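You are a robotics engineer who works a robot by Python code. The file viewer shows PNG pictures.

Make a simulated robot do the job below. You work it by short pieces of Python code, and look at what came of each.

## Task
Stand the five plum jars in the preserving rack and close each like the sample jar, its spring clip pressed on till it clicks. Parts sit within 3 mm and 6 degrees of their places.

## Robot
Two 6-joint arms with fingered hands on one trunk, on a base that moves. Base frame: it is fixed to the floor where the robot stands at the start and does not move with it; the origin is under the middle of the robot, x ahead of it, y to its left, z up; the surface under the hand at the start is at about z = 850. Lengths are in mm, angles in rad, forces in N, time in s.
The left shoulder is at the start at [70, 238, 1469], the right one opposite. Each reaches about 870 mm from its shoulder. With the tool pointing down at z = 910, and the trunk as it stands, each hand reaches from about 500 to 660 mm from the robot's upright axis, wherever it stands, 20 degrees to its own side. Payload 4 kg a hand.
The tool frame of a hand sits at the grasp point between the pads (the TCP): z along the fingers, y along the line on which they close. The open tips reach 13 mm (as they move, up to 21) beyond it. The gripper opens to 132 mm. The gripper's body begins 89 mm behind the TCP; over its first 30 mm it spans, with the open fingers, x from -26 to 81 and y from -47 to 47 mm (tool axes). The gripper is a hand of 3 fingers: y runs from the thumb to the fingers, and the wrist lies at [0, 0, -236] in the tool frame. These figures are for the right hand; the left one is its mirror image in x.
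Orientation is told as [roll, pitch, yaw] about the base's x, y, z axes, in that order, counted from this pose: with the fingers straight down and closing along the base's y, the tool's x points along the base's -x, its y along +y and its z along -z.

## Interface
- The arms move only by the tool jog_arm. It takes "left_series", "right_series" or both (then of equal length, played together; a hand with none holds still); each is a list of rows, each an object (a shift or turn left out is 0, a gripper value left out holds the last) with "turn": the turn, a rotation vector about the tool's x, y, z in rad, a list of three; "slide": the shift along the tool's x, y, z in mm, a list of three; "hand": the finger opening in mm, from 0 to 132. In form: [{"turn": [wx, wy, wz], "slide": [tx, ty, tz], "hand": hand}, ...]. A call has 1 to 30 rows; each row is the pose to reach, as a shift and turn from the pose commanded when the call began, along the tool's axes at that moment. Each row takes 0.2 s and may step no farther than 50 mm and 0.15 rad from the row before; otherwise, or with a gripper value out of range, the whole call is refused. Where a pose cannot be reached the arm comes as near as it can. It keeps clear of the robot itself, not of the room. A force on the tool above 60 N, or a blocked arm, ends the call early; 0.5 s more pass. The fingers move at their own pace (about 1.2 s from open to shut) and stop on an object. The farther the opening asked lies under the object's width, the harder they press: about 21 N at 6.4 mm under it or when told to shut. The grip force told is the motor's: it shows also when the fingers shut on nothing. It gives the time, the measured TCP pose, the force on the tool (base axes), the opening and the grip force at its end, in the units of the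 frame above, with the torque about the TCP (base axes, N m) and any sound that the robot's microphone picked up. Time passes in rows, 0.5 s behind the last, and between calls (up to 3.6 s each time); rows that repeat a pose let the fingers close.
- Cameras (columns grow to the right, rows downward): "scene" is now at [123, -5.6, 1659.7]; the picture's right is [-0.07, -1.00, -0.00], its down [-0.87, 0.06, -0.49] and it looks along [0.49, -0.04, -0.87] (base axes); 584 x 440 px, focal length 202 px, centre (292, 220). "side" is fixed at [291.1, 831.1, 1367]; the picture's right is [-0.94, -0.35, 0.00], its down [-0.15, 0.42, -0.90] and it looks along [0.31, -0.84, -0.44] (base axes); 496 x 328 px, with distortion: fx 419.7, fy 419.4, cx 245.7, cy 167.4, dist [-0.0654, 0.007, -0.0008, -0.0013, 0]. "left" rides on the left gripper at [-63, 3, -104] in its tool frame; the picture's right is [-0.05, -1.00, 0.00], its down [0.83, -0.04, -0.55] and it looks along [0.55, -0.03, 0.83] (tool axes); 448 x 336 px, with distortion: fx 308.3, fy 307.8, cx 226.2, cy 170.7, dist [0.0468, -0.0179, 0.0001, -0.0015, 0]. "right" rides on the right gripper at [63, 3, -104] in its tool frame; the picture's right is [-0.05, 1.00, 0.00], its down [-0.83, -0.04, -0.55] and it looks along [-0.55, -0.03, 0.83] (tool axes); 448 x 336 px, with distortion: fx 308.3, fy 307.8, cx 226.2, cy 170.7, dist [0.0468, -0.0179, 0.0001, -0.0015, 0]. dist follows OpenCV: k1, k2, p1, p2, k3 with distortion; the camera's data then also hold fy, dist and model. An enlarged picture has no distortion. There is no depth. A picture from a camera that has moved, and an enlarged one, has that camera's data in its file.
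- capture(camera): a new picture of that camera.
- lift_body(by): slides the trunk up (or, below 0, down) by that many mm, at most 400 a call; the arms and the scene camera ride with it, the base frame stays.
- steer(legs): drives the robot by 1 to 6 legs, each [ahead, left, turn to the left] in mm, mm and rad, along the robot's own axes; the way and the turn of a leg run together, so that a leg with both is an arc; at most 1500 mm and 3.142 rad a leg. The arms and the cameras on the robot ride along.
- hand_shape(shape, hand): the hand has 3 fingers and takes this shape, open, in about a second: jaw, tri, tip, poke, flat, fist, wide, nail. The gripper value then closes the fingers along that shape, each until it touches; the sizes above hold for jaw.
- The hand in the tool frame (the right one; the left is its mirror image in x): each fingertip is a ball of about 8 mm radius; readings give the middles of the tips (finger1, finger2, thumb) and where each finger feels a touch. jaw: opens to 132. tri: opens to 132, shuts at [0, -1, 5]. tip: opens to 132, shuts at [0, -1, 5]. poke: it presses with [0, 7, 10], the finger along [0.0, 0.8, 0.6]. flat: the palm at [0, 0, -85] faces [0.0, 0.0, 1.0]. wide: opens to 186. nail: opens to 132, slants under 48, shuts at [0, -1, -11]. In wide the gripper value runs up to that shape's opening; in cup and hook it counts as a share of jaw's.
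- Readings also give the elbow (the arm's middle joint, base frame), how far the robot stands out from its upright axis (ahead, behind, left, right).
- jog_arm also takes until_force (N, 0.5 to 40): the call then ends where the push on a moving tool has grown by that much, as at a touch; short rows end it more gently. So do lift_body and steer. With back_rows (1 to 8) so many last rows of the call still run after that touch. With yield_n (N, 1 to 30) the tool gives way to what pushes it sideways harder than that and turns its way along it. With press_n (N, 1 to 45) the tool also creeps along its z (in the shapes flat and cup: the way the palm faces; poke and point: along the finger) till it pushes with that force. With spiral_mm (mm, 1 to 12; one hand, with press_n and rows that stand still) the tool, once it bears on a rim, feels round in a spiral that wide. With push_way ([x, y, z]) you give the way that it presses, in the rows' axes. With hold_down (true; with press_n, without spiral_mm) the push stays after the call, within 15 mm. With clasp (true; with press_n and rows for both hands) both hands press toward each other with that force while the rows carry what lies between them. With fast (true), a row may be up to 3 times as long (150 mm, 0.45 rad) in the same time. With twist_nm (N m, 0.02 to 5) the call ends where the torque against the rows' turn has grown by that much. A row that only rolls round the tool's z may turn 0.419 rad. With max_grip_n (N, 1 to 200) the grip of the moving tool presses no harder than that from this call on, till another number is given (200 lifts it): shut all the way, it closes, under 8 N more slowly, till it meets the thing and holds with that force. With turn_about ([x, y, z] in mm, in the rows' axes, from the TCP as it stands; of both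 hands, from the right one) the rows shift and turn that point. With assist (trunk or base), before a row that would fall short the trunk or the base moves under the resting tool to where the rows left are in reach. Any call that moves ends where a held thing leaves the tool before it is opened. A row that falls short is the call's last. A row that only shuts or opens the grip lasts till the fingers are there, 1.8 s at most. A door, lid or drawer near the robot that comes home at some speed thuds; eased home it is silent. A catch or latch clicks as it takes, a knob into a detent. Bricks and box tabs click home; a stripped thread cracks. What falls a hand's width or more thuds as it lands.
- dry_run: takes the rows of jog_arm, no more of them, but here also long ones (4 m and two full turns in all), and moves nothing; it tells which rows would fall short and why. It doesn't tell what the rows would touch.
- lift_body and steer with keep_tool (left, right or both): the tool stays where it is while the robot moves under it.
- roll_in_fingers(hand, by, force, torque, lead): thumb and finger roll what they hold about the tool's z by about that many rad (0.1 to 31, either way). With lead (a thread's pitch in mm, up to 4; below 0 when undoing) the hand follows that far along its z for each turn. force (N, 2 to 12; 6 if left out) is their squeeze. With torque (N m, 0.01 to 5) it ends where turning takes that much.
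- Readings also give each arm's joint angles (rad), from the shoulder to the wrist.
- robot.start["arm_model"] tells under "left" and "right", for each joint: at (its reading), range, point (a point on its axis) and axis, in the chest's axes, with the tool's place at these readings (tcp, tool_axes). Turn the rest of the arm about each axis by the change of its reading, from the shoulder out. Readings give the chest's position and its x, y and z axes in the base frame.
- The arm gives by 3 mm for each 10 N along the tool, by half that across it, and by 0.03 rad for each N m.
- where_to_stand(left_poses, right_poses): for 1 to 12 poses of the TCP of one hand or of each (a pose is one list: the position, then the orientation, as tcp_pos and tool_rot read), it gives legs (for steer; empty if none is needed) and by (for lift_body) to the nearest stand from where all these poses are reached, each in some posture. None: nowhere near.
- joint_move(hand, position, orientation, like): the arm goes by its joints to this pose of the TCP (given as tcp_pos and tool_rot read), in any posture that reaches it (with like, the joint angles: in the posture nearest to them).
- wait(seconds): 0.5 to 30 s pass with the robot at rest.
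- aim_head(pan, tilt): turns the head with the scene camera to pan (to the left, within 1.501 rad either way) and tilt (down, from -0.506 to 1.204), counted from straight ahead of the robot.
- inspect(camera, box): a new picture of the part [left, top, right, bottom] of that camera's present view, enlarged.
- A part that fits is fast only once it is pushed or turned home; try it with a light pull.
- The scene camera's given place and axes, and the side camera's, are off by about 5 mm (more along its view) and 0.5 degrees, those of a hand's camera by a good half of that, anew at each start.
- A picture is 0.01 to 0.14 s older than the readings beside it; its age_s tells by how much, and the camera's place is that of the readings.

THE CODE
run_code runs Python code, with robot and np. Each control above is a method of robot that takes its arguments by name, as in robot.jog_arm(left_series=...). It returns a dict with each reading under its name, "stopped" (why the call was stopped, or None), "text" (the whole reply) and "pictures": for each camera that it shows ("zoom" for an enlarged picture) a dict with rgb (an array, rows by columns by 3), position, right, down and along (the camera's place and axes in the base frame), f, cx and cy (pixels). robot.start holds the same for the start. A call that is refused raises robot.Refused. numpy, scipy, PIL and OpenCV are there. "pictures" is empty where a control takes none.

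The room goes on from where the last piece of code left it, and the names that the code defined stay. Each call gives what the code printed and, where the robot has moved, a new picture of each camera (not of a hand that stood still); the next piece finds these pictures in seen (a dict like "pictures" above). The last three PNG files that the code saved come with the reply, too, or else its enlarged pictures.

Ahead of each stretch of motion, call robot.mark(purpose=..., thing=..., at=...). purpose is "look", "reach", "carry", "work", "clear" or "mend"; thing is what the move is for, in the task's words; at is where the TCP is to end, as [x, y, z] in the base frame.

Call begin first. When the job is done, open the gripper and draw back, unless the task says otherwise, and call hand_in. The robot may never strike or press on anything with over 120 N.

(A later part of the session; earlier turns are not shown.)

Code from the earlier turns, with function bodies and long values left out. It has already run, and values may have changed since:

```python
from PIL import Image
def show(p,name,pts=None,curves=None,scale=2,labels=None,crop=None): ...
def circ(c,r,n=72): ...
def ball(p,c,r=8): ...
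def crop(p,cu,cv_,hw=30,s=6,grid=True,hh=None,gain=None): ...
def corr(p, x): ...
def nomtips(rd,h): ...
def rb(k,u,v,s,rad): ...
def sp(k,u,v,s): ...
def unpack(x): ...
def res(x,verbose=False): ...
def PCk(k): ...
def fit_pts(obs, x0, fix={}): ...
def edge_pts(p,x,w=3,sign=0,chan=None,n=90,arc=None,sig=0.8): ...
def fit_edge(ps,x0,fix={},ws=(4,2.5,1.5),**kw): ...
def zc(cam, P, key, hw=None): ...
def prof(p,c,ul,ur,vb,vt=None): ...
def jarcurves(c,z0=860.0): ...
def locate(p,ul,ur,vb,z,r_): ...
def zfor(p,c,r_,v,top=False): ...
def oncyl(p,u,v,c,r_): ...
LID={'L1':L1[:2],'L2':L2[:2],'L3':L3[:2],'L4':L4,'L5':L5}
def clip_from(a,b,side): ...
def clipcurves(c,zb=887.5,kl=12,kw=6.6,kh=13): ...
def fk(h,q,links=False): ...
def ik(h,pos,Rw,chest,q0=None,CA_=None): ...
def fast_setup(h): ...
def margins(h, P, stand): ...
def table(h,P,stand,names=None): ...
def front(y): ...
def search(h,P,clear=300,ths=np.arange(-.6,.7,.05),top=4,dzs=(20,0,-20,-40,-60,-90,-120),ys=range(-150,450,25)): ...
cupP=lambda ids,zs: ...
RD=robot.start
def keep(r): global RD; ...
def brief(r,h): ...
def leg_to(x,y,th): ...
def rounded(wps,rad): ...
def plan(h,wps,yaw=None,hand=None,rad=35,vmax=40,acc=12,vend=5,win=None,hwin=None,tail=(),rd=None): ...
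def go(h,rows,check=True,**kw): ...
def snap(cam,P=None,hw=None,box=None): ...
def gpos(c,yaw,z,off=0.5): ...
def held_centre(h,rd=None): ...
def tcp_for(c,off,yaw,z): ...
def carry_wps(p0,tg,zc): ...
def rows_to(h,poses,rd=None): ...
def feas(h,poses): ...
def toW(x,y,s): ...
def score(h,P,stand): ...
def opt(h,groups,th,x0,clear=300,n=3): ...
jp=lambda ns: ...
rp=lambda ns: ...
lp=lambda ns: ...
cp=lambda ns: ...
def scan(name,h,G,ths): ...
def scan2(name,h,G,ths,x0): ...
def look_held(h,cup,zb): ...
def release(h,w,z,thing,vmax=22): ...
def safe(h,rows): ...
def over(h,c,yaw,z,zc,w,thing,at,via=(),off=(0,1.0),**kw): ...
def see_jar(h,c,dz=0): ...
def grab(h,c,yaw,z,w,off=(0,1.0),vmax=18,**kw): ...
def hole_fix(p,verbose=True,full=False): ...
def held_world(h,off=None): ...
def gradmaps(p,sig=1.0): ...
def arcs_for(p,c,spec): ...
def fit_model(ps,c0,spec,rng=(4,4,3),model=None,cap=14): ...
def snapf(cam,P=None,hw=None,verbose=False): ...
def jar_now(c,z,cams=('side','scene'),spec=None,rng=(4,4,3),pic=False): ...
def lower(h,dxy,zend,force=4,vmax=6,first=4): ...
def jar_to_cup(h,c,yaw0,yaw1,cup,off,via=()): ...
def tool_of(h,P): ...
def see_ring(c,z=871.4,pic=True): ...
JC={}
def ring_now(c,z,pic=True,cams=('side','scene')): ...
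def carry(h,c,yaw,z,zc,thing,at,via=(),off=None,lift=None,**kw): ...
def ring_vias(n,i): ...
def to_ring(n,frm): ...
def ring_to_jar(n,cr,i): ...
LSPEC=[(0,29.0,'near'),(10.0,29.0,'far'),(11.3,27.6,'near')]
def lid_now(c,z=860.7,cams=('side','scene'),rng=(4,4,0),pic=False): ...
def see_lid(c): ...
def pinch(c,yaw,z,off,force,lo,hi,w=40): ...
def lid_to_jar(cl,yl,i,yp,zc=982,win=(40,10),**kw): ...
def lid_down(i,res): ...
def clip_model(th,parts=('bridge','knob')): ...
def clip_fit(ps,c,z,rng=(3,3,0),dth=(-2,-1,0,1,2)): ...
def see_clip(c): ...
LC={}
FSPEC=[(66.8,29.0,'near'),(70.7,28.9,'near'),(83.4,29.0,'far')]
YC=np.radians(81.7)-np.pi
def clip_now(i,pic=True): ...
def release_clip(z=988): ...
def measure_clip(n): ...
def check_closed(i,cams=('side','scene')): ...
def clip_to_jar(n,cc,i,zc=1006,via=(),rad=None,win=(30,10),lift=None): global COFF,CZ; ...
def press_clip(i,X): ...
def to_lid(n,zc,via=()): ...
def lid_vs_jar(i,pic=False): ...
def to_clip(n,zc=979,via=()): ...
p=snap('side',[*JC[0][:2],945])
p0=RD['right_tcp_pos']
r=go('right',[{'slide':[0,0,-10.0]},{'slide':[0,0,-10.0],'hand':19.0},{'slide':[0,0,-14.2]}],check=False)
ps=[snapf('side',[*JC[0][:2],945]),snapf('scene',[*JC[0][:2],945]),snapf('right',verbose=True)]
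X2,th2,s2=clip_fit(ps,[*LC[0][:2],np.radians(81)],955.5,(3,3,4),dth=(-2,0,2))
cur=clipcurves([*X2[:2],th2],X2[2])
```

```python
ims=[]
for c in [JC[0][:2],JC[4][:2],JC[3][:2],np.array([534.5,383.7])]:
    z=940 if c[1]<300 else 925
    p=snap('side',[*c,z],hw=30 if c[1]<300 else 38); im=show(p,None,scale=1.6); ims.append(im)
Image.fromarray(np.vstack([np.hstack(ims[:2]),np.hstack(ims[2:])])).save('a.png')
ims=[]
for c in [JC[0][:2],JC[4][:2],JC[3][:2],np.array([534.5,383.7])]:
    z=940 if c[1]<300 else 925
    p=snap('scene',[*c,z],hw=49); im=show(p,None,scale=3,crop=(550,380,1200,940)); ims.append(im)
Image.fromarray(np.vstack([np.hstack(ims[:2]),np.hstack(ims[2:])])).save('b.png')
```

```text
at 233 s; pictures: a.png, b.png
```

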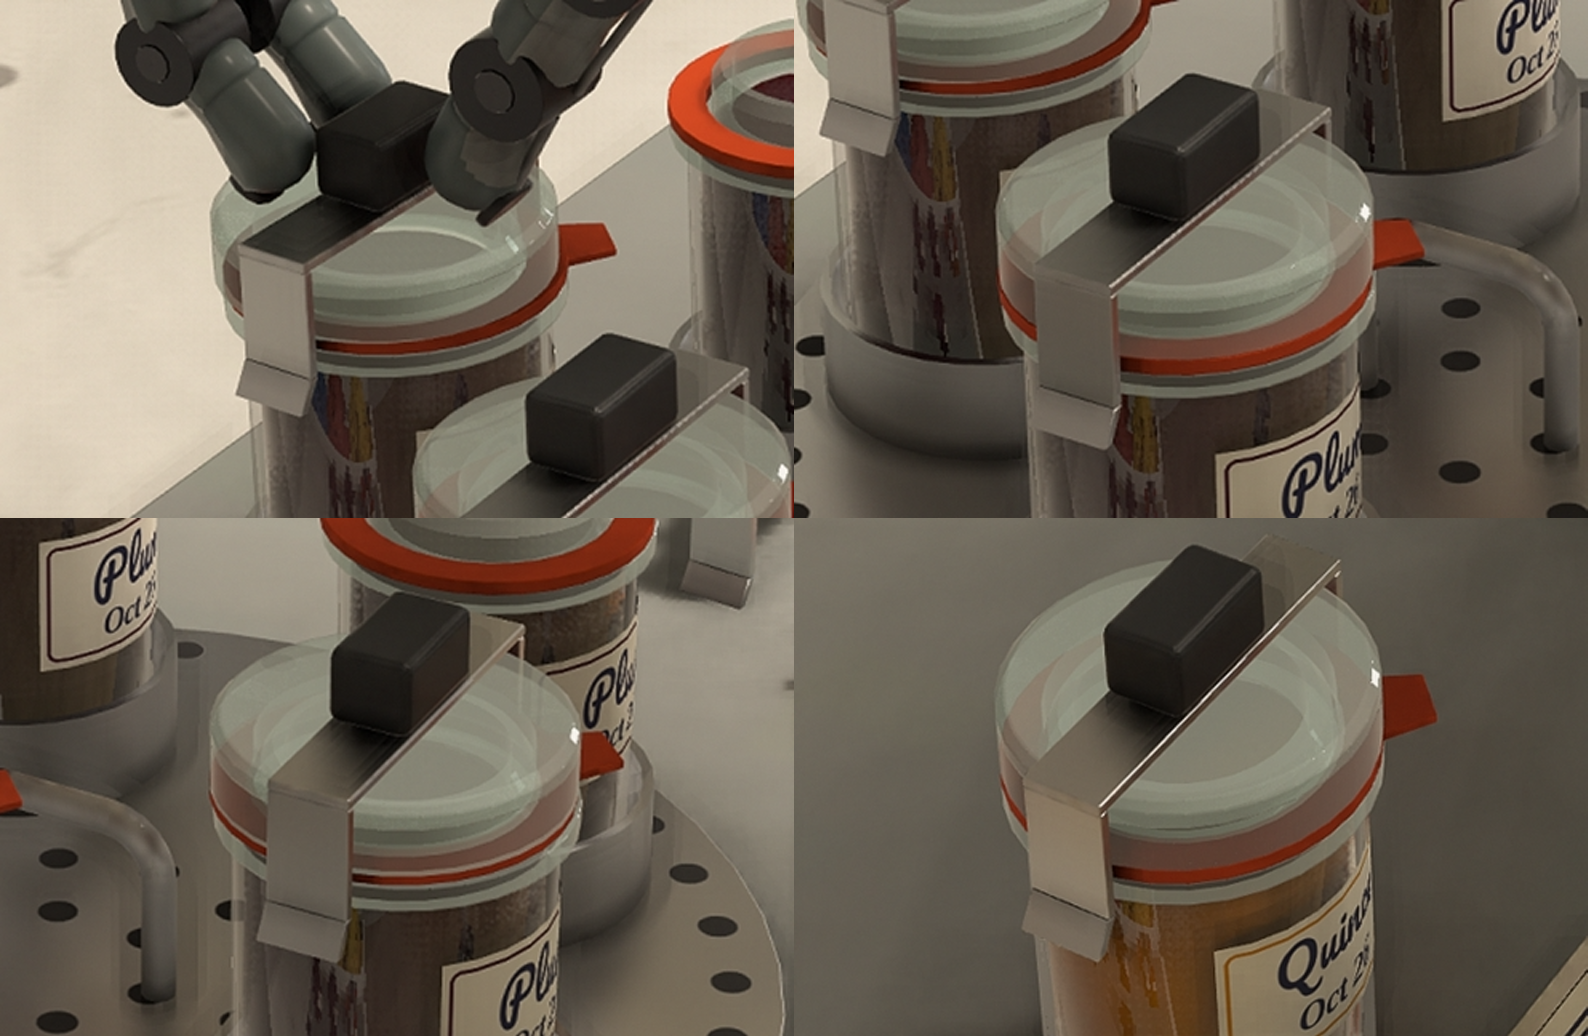

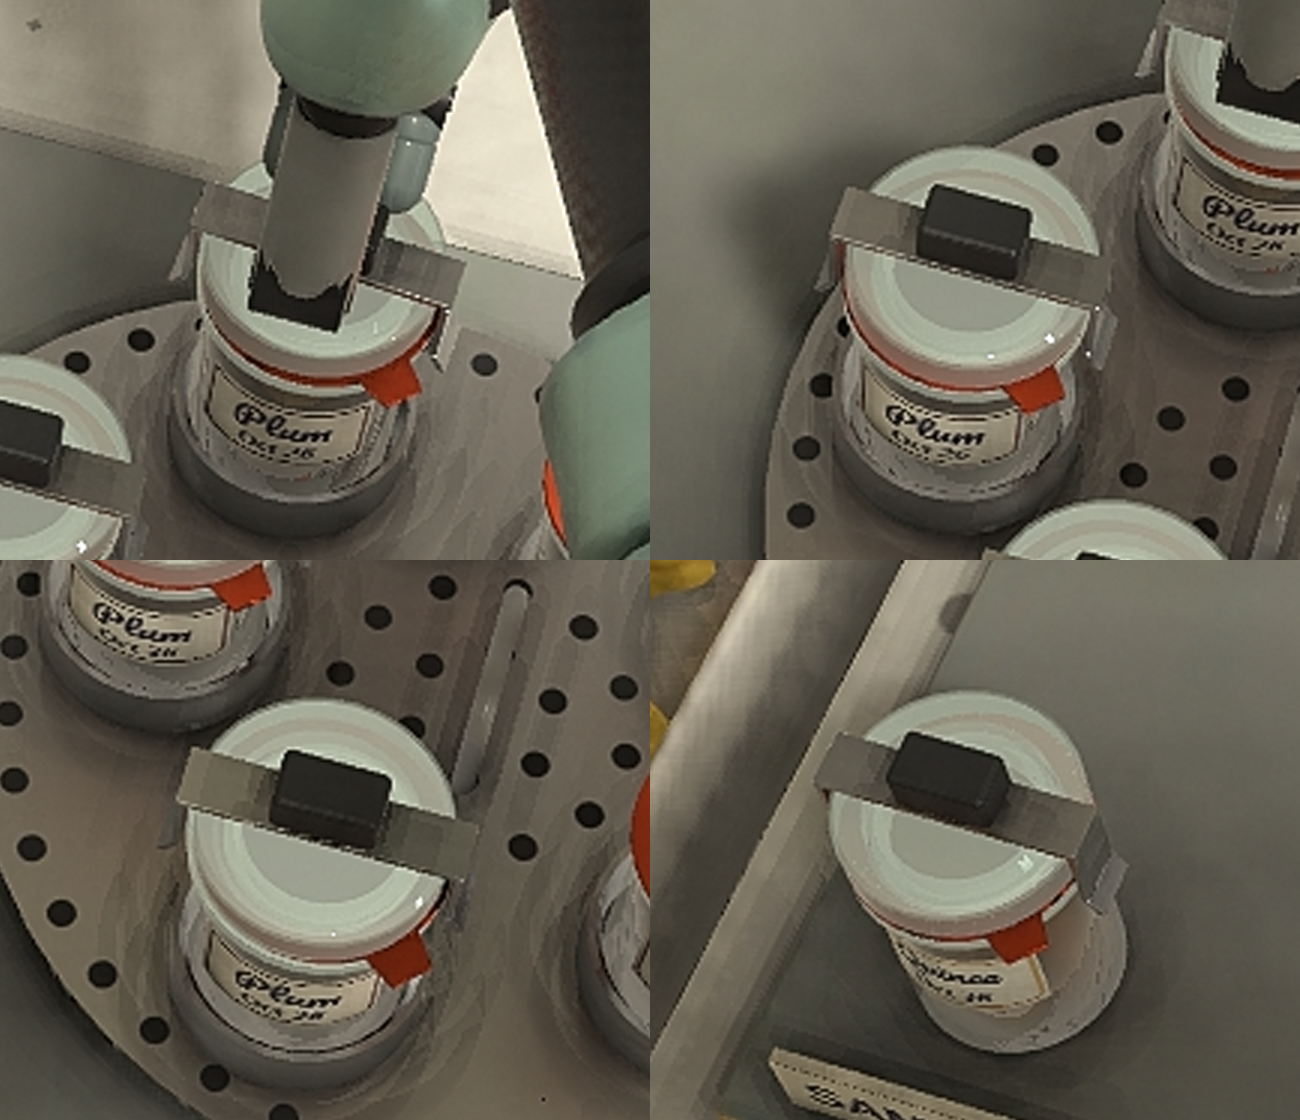

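```python
p0=RD['right_tcp_pos']
robot.mark(purpose='mend',thing='spring clip',at=[p0[0]+1,p0[1],969.4])
r=go('right',[{'slide':[0,0.9,-0.7]},{'slide':[0,0.9,-0.7],'hand':0.0}],check=False)
assert 3<RD['right_gripper_width']<14
robot.mark(purpose='work',thing='spring clip',at=[p0[0]+1,p0[1],966.5])
r=go('right',[{'slide':[0,0,d]} for d in (2.5,5.5,8.5,11.0)],check=False,until_force=18); print('heard',r.get('heard'))
p=snap('side',[*JC[0][:2],945]); show(p,'a.png',scale=2.4)
```

```text
t 234.1 right [668.1, 96.8, 969.7] [0.0, -0.001, -1.716] F [1.4, 0.0, -0.4] w 11.2 g 20.9 stopped: None
   tips [[12.6, 13.3, 4.3], [-12.2, 12.4, 5.6], [-0.1, -13.6, 3.7]] chest z 1469.0 {'right_touch': [[9.1, 7.3, 5.1], [-10.9, 6.1, 5.6], [0.0, -7.0, 4.0]]}
t 235.3 right [669.4, 97.0, 966.8] [0.007, 0.0, -1.716] F [-2.1, -1.4, 15.5] w 11.8 g 21.6 stopped: None
   tips [[12.9, 12.4, 3.9], [-12.1, 10.7, 4.0], [0.5, -12.2, 3.8]] chest z 1467.6 {'right_touch': [[10.0, 6.9, 4.6], [-11.3, 6.0, 4.4], [0.6, -7.3, 3.4]], 'heard': 'snap'}
heard snap
at 235 s; pictures: scene, right, side, a.png
```

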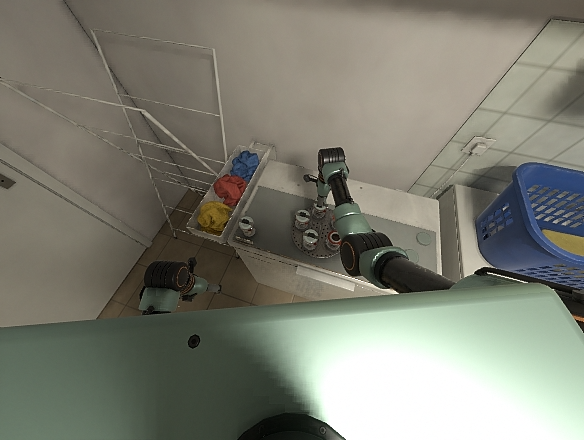

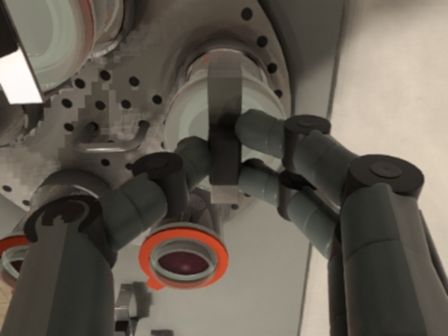

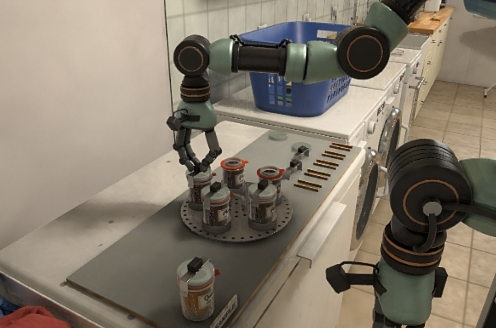

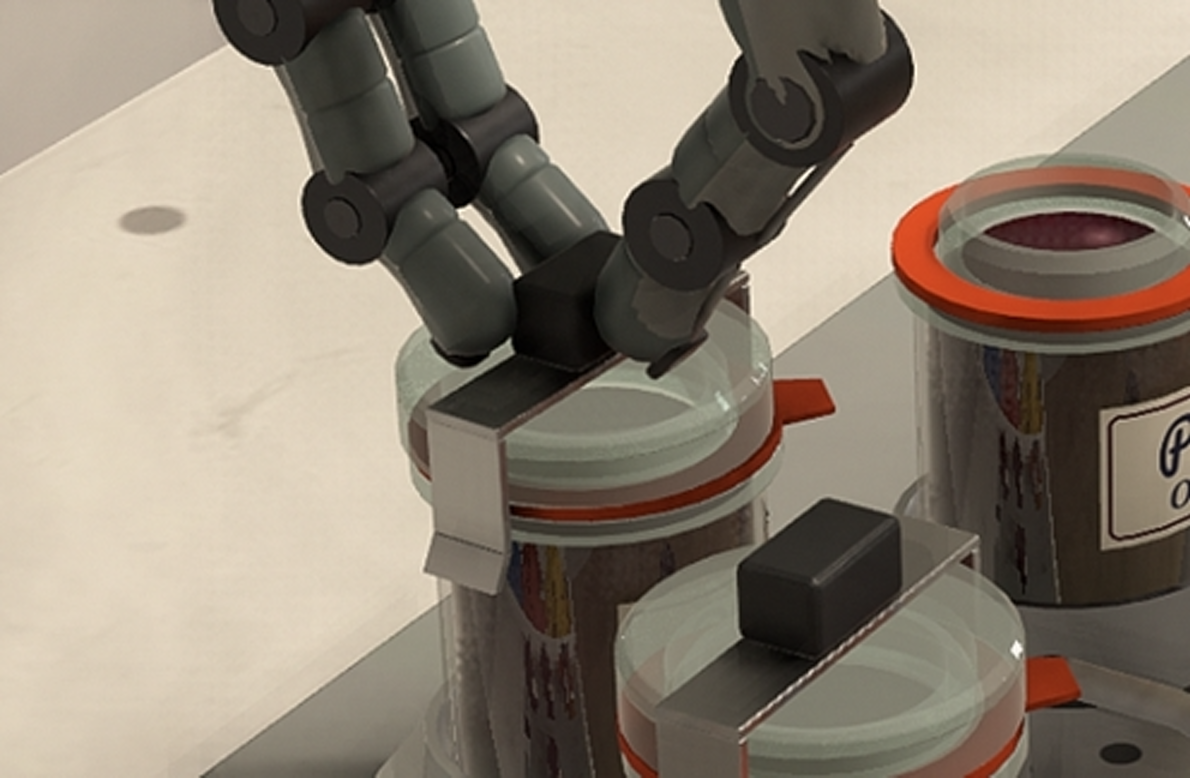

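```python
def release_clip(z=988):
    h='right'; p0=RD[h+'_tcp_pos']; robot.mark(purpose='clear',thing='spring clip',at=[p0[0],p0[1],float(z)])
    u=max(0.0,0.5*RD['right_ft_force'][2]); dz=z-p0[2]
    rows=[{'slide':[0,0,-u*.9]},{'slide':[0,0,-u*.9],'hand':28.0},{'slide':[0,0,-u-dz*.35]},{'slide':[0,0,-u-dz]}]
    return go(h,rows,check=False)
release_clip(988)
assert RD['right_tcp_pos'][2]>984
cl=to_lid('L3',960,via=[[648,-80,986]])
ps,Xc,thc=check_closed(0)
show(ps[0],'a.png',curves=clipcurves([*Xc[:2],thc],Xc[2]),scale=2.4)
```

```text
t 237.4 right [668.3, 96.9, 986.4] [-0.001, -0.002, -1.715] F [-0.4, -0.2, 1.2] w 28.1 g 0.0 stopped: None
   tips [[12.0, 22.3, 5.7], [-11.9, 22.0, 4.9], [-0.3, -24.0, 4.4]] chest z 1468.0 {}
t 241.9 right [622.7, -363.5, 892.0] [-0.001, -0.002, -1.715] F [0.1, 0.3, -0.6] w 67.4 g 0.1 stopped: None
   tips [[12.4, 41.6, 5.9], [-12.7, 41.8, 5.0], [-0.3, -42.9, 4.3]] chest z 1468.3 {}
   aimed [ 619.3 -362.8  892. ] 17 rows
lid by hand cam [ 619.8 -365.4] 0.71 was [ 620.5 -363. ]
jar 0 centre off cup [1.2 0.9] z0 867.4 0.68 | clip off jar [ 0.2 -0.5] height 86.8 yaw 78.7 0.72
at 242 s; pictures: scene, right, side, b.png, a.png
```

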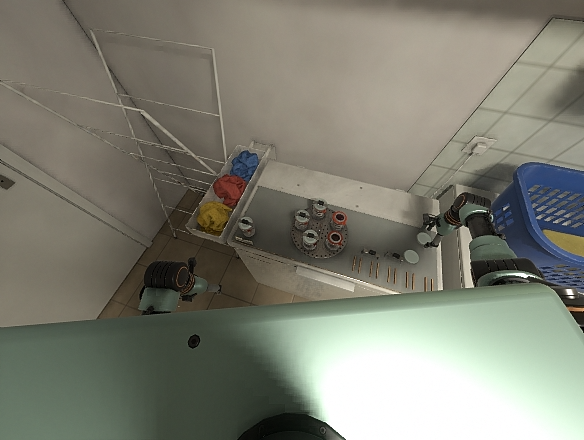

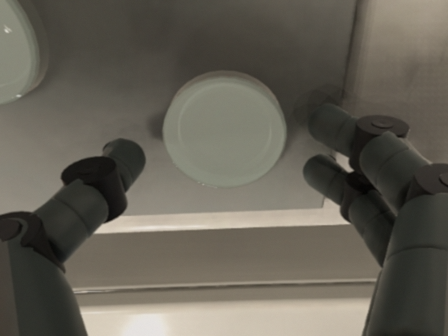

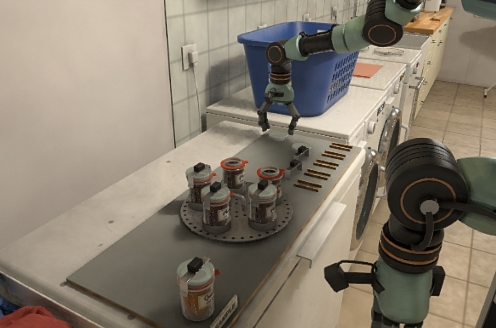

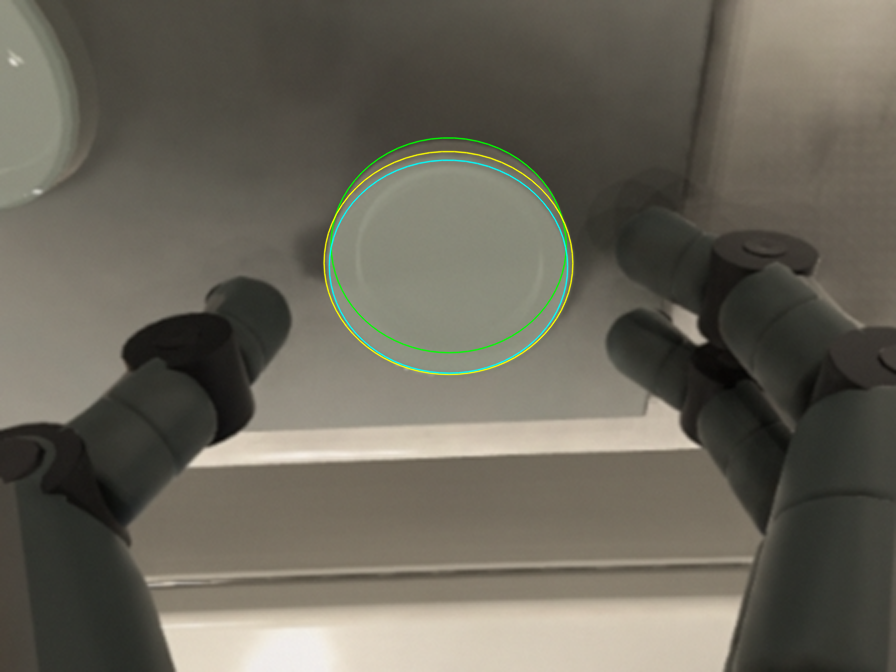

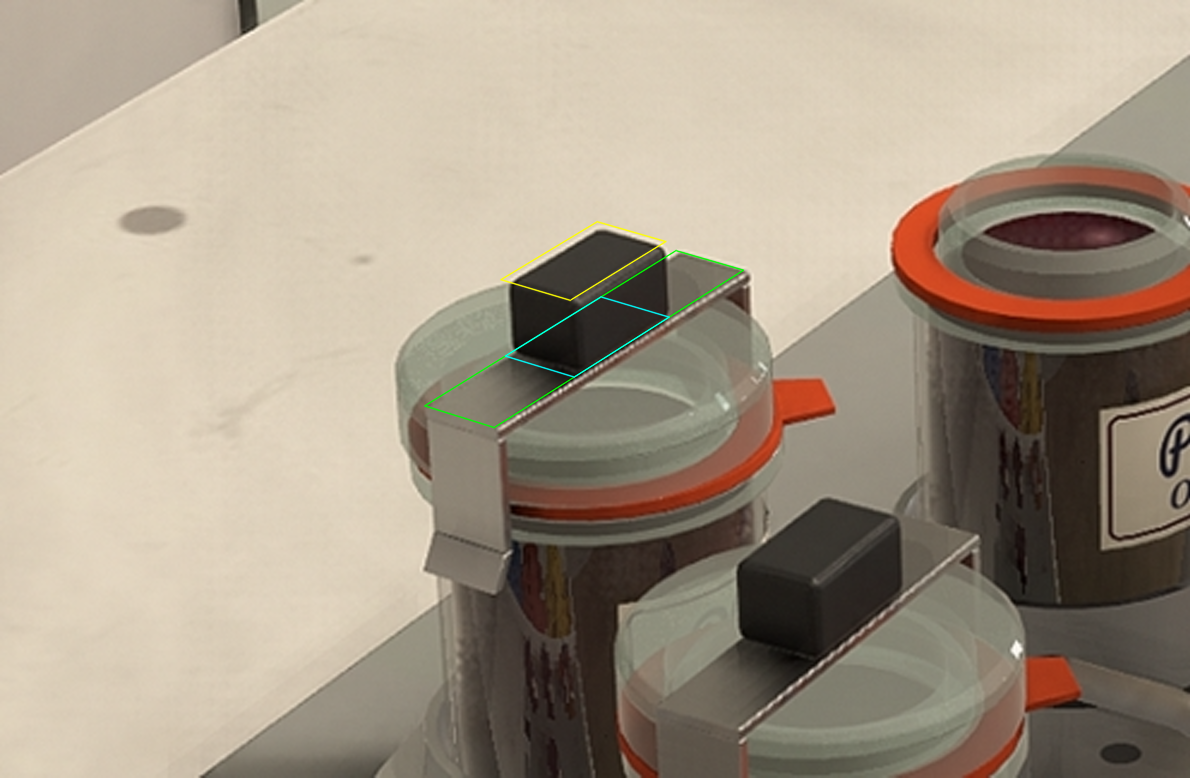

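```python
res_=lid_to_jar((2*cl+LID['L3'])/3,YC,1,YC,lift=930,via=[[620,-170,982]],rad=[25,60,14],vmax=40)
```

```text
t 244.1 right [618.5, -363.4, 875.4] [-0.001, 0.005, -1.716] F [-0.6, -0.1, 0.0] w 51.6 g 7.8 stopped: stopped in row 5 (right hand): the force on the tool changed by as much as was asked; the commanded pose now lies on the row's line, as far along as the tool got
   tips [[12.8, 33.6, 5.3], [-12.4, 33.8, 4.9], [-0.4, -33.8, 4.2]] chest z 1468.3 {'right_touch': [[8.1, 28.3, 6.1], [-9.8, 28.7, 6.3], [-0.4, -27.3, 3.1]]}
   aimed [ 618.9 -364.4  875. ]
t 244.7 right [618.5, -363.9, 875.8] [-0.001, 0.007, -1.716] F [0.5, 0.7, -0.1] w 50.9 g 8.0 stopped: None
   tips [[12.1, 33.2, 4.8], [-12.4, 33.8, 4.9], [-0.4, -33.8, 4.2]] chest z 1468.2 {'left_mean force': [-0.14, 0.18, 0.48], 'right_mean force': [-0.22, -0.23, 0.12], 'right_touch': [[8.0, 27.9, 6.2], [-9.1, 28.0, 4.5], [-0.4, -27.3, 3.4]]}
t 248.2 right [622.2, 10.1, 969.4] [-0.001, 0.005, -1.716] F [0.2, 0.2, 0.9] w 50.8 g 7.9 stopped: None
   tips [[12.1, 33.2, 4.8], [-12.4, 33.8, 4.9], [-0.4, -33.8, 4.2]] chest z 1468.0 {'right_touch': [[9.4, 28.0, 6.4], [-9.8, 29.6, 5.3], [0.1, -27.4, 3.8]]}
   aimed [622.2   9.7 969. ] 16 rows
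   holes 5 shift [0.83 1.55] mad [0.14 0.03]
   lid: fixed cams [621.6   9.5 952.8] 0.67 hand cam [621.2   9.3] 0.65 tool [-2.7 -1.5 14.2] jar [623.5  10.7 867.2] 0.71 [623.2  10.  867.5]
at 248 s; pictures: scene, right, side, a.png, c.png
```

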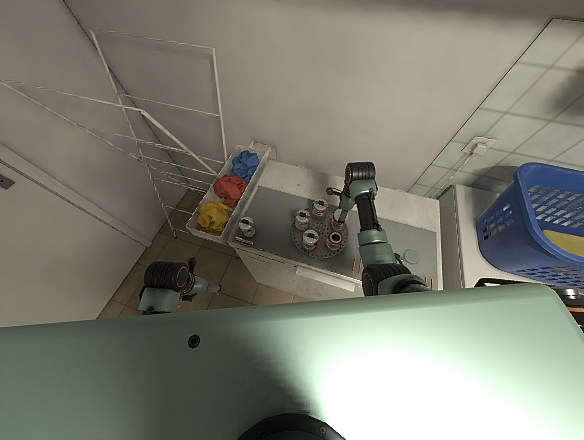

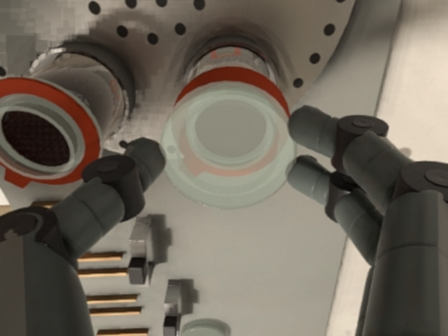

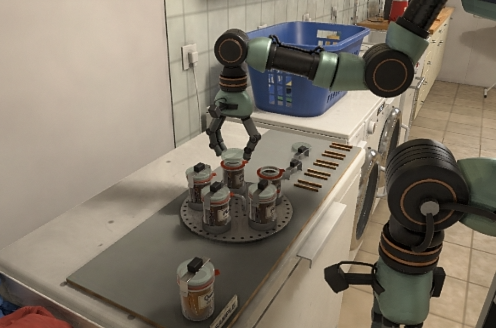

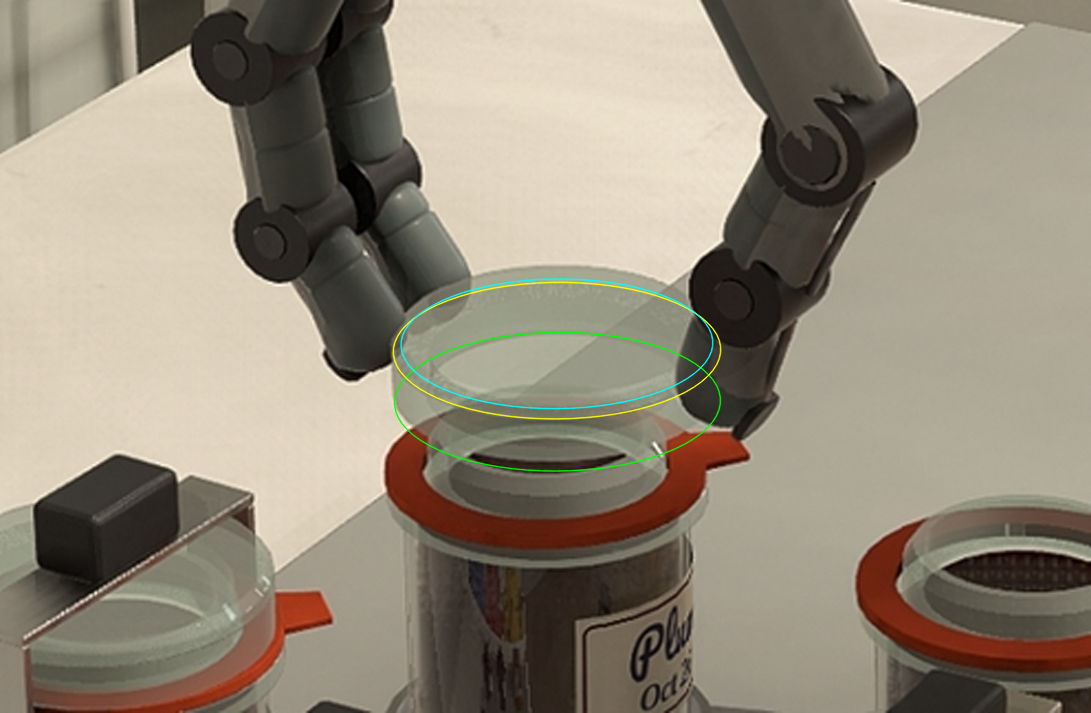

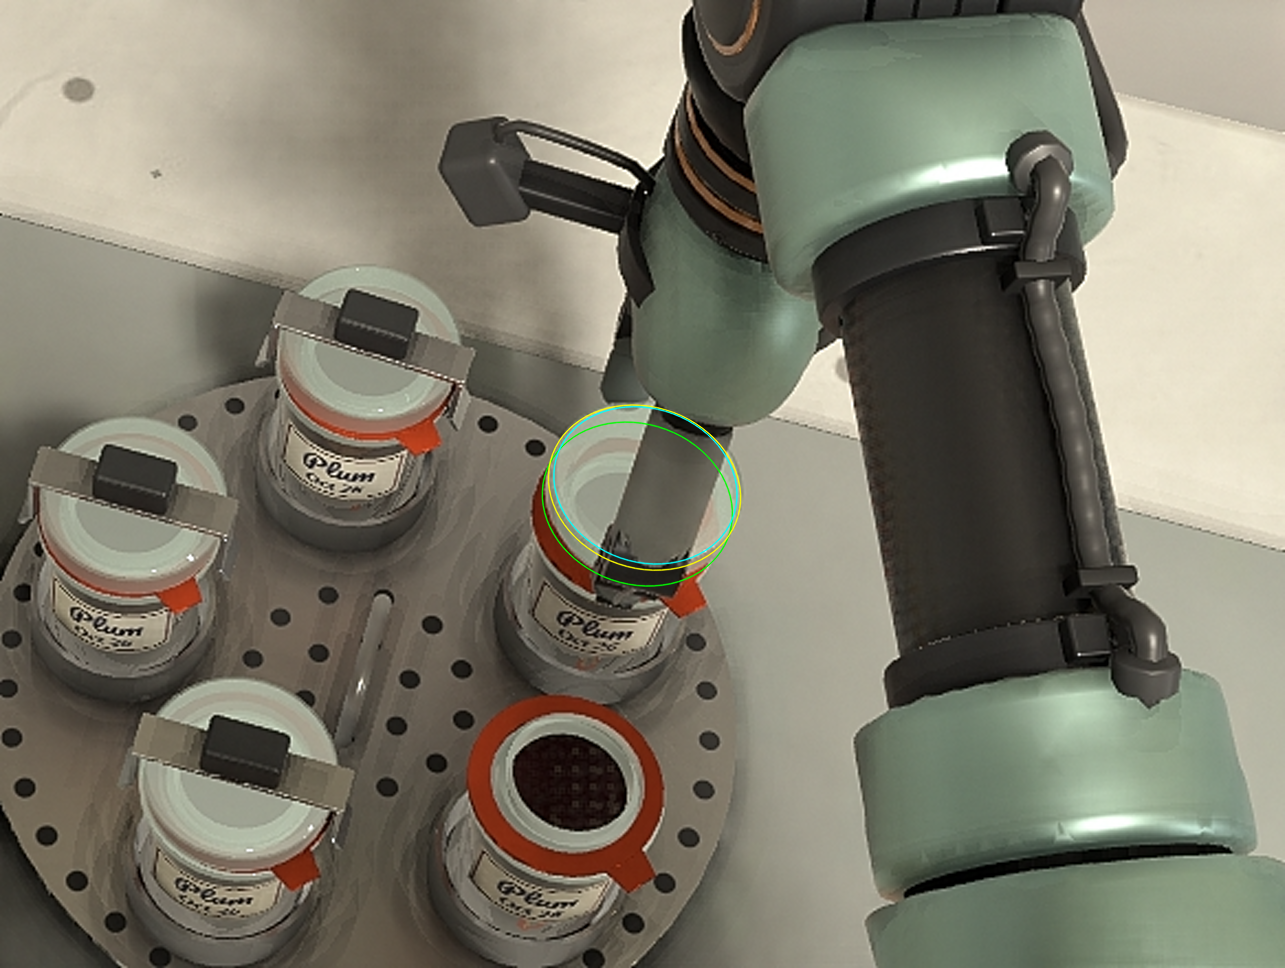

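```python
print(LSPEC)
ps=[snap('side',[622,10,960],hw=30),snapf('scene',[622,10,960])]
for z in (953,954,955,956,957):
    X_,s_=fit_model(ps,np.r_[621.6,9.5,z],LSPEC,(4,4,0),cap=8); print(z,X_.round(1),s_)
X_,s_=fit_model(ps,np.r_[621.6,9.5,955.2],LSPEC,(4,4,0),cap=8)
show(ps[0],'a.png',scale=2.4); show(ps[0],'b.png',curves=[circ(X_+[0,0,d],r_) for d,r_,_ in LSPEC],scale=2.4)
p=snap('right'); Xl,sl=fit_model([p],np.r_[621,9,955.2],LSPEC,(3,3,0),cap=8); show(p,'c.png',curves=[circ(Xl+[0,0,d],r_) for d,r_,_ in LSPEC],scale=2.4)
```

```text
[(0, 29.0, 'near'), (10.0, 29.0, 'far'), (11.3, 27.6, 'near')]
953 [621.5   9.6 953. ] 0.69
954 [621.    9.8 954. ] 0.62
955 [621.5  10.2 955. ] 0.63
956 [620.6   9.  956. ] 0.6
957 [619.6  10.5 957. ] 0.61
at 248 s; pictures: a.png, b.png, c.png
```

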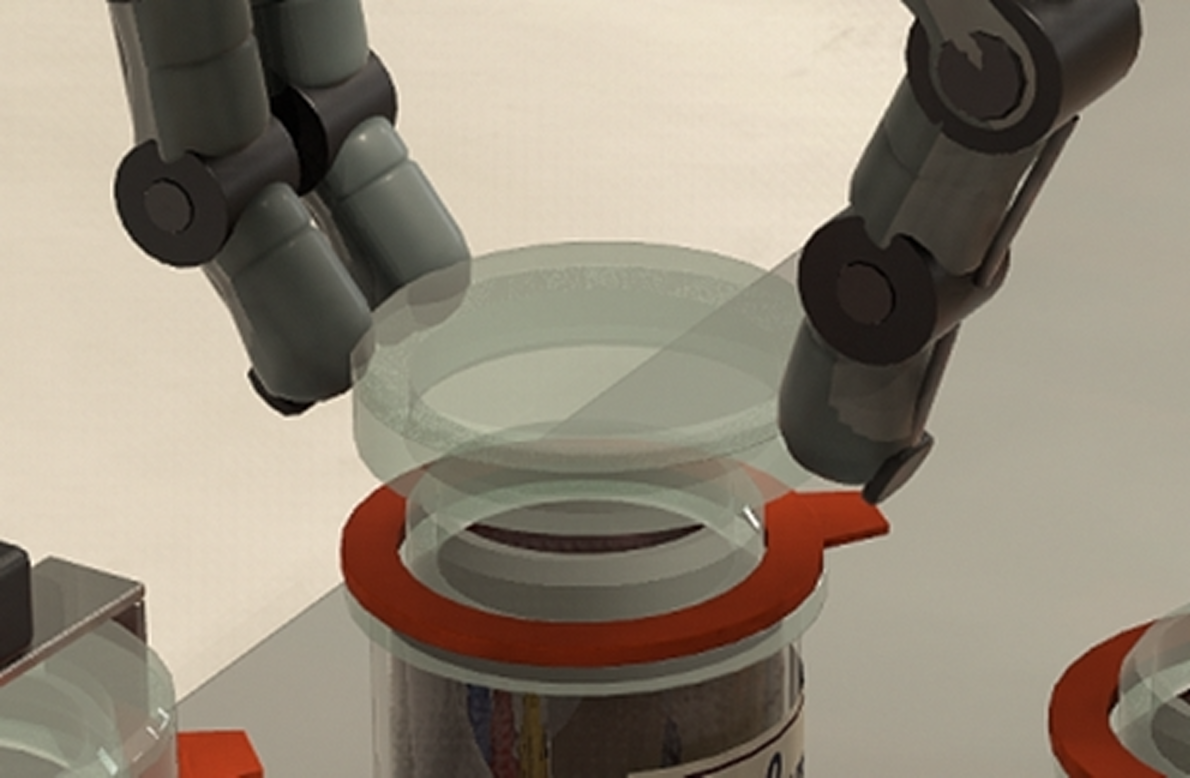

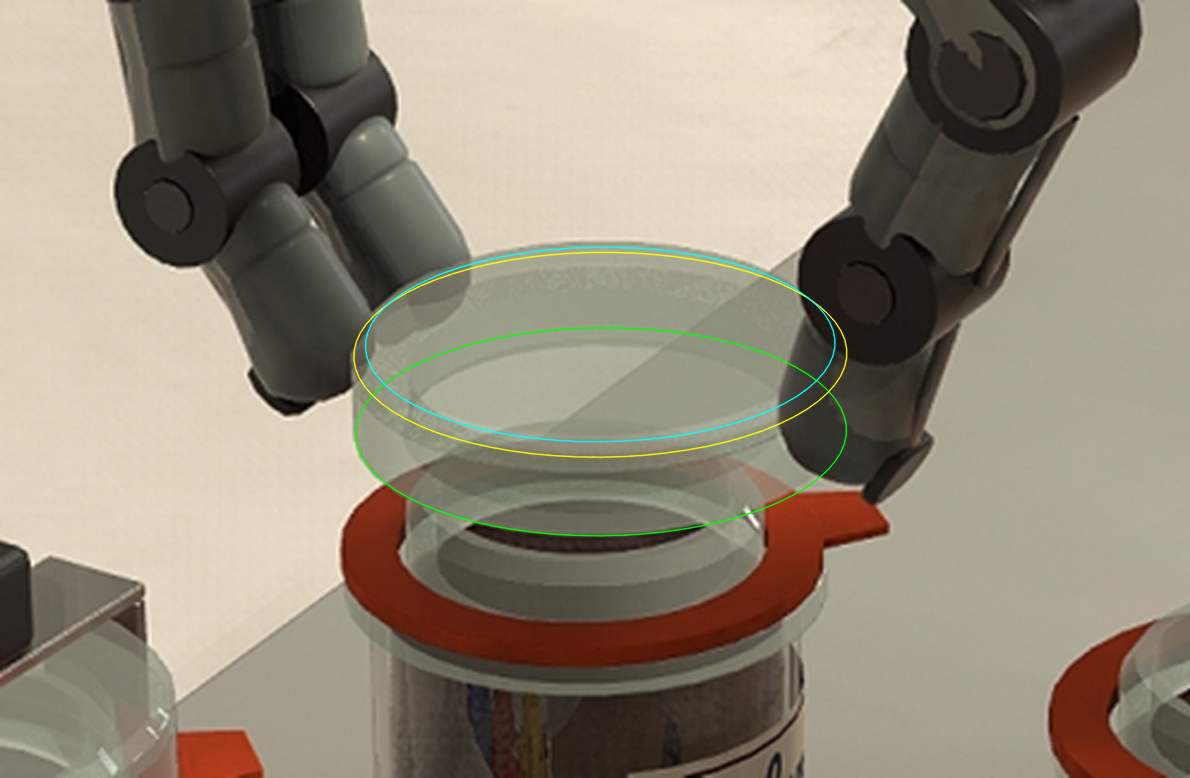

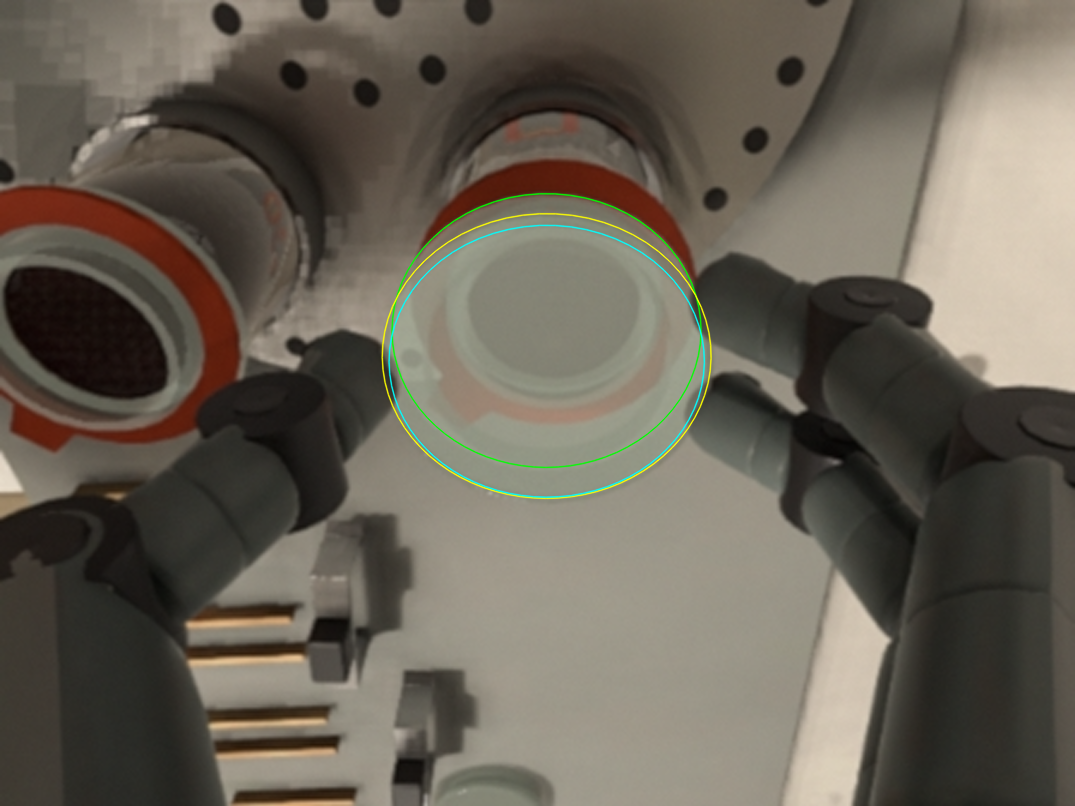

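```python
lid_down(1,res_)
```

```text
corr [1.9 0.9]
t 249.9 right [623.6, 10.6, 954.5] [-0.001, 0.005, -1.716] F [0.3, -0.2, 1.8] w 50.8 g 7.7 stopped: stopped in row 5 (right hand): the force on the tool changed by as much as was asked; the commanded pose now lies on the row's line, as far along as the tool got
   tips [[12.1, 33.2, 4.8], [-12.4, 33.8, 4.9], [-0.4, -33.8, 4.2]] chest z 1467.9 {'right_touch': [[8.5, 28.1, 5.8], [-9.0, 28.1, 4.7], [0.2, -27.1, 3.4]]}
at 250 s; pictures: scene, right, side, b.png
```

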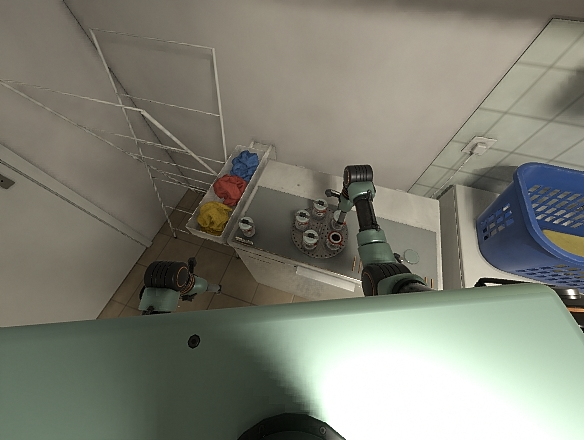

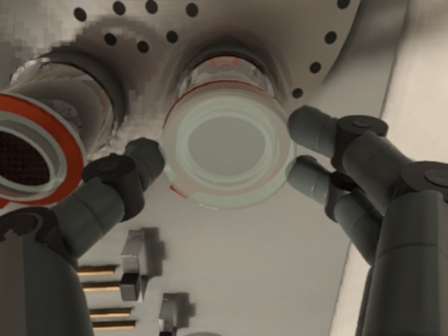

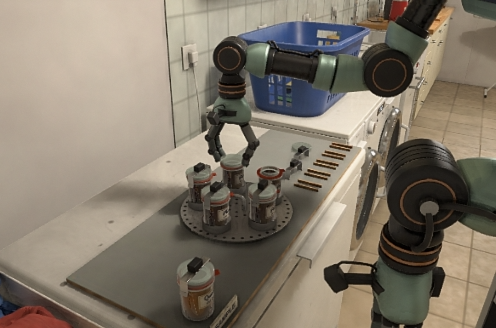

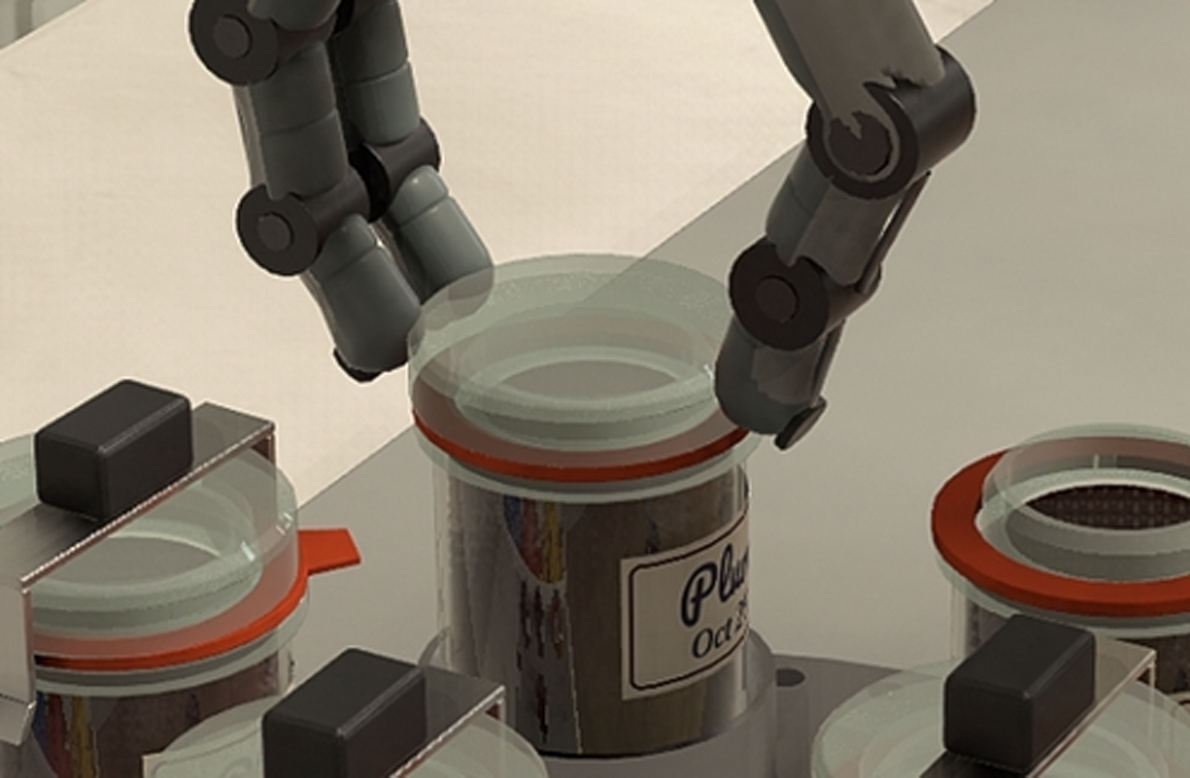

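```python
release('right',64,978,'lid')
cc=to_clip('C3',965,via=[[590,-70,978]])
LC[1],s_=jar_now(JC[1][:2],867.2,spec=FSPEC,rng=(3,3,1)); print(LC[1].round(1),s_,JC[1].round(1))
p=snap('side',[*JC[1][:2],940]); show(p,'a.png',curves=[circ(LC[1]+[0,0,d],r_) for d,r_,_ in FSPEC],scale=2.4)
```

```text
t 252.4 right [623.1, 10.9, 975.7] [-0.001, 0.005, -1.716] F [-1.0, 0.4, 0.3] w 63.1 g 0.2 stopped: None
   tips [[11.5, 38.7, 4.8], [-11.6, 39.9, 4.3], [-0.2, -41.0, 3.8]] chest z 1468.0 {}
t 255.1 right [515.4, -228.4, 921.6] [0.002, -0.003, -1.816] F [0.2, 0.1, -1.0] w 28.3 g 0.0 stopped: None
   tips [[12.0, 22.4, 4.8], [-12.3, 22.4, 5.4], [-0.3, -23.6, 4.3]] chest z 1468.5 {}
   aimed [ 514.4 -227.9  920. ] 11 rows
clip by hand cam [ 511.8 -229.2  887.5] 74.2 0.6 was [ 514.4 -227.9] 75.7
[624.5   9.7 866.8] 0.68 [623.2  10.  867.5]
at 255 s; pictures: scene, right, side, b.png, a.png
```

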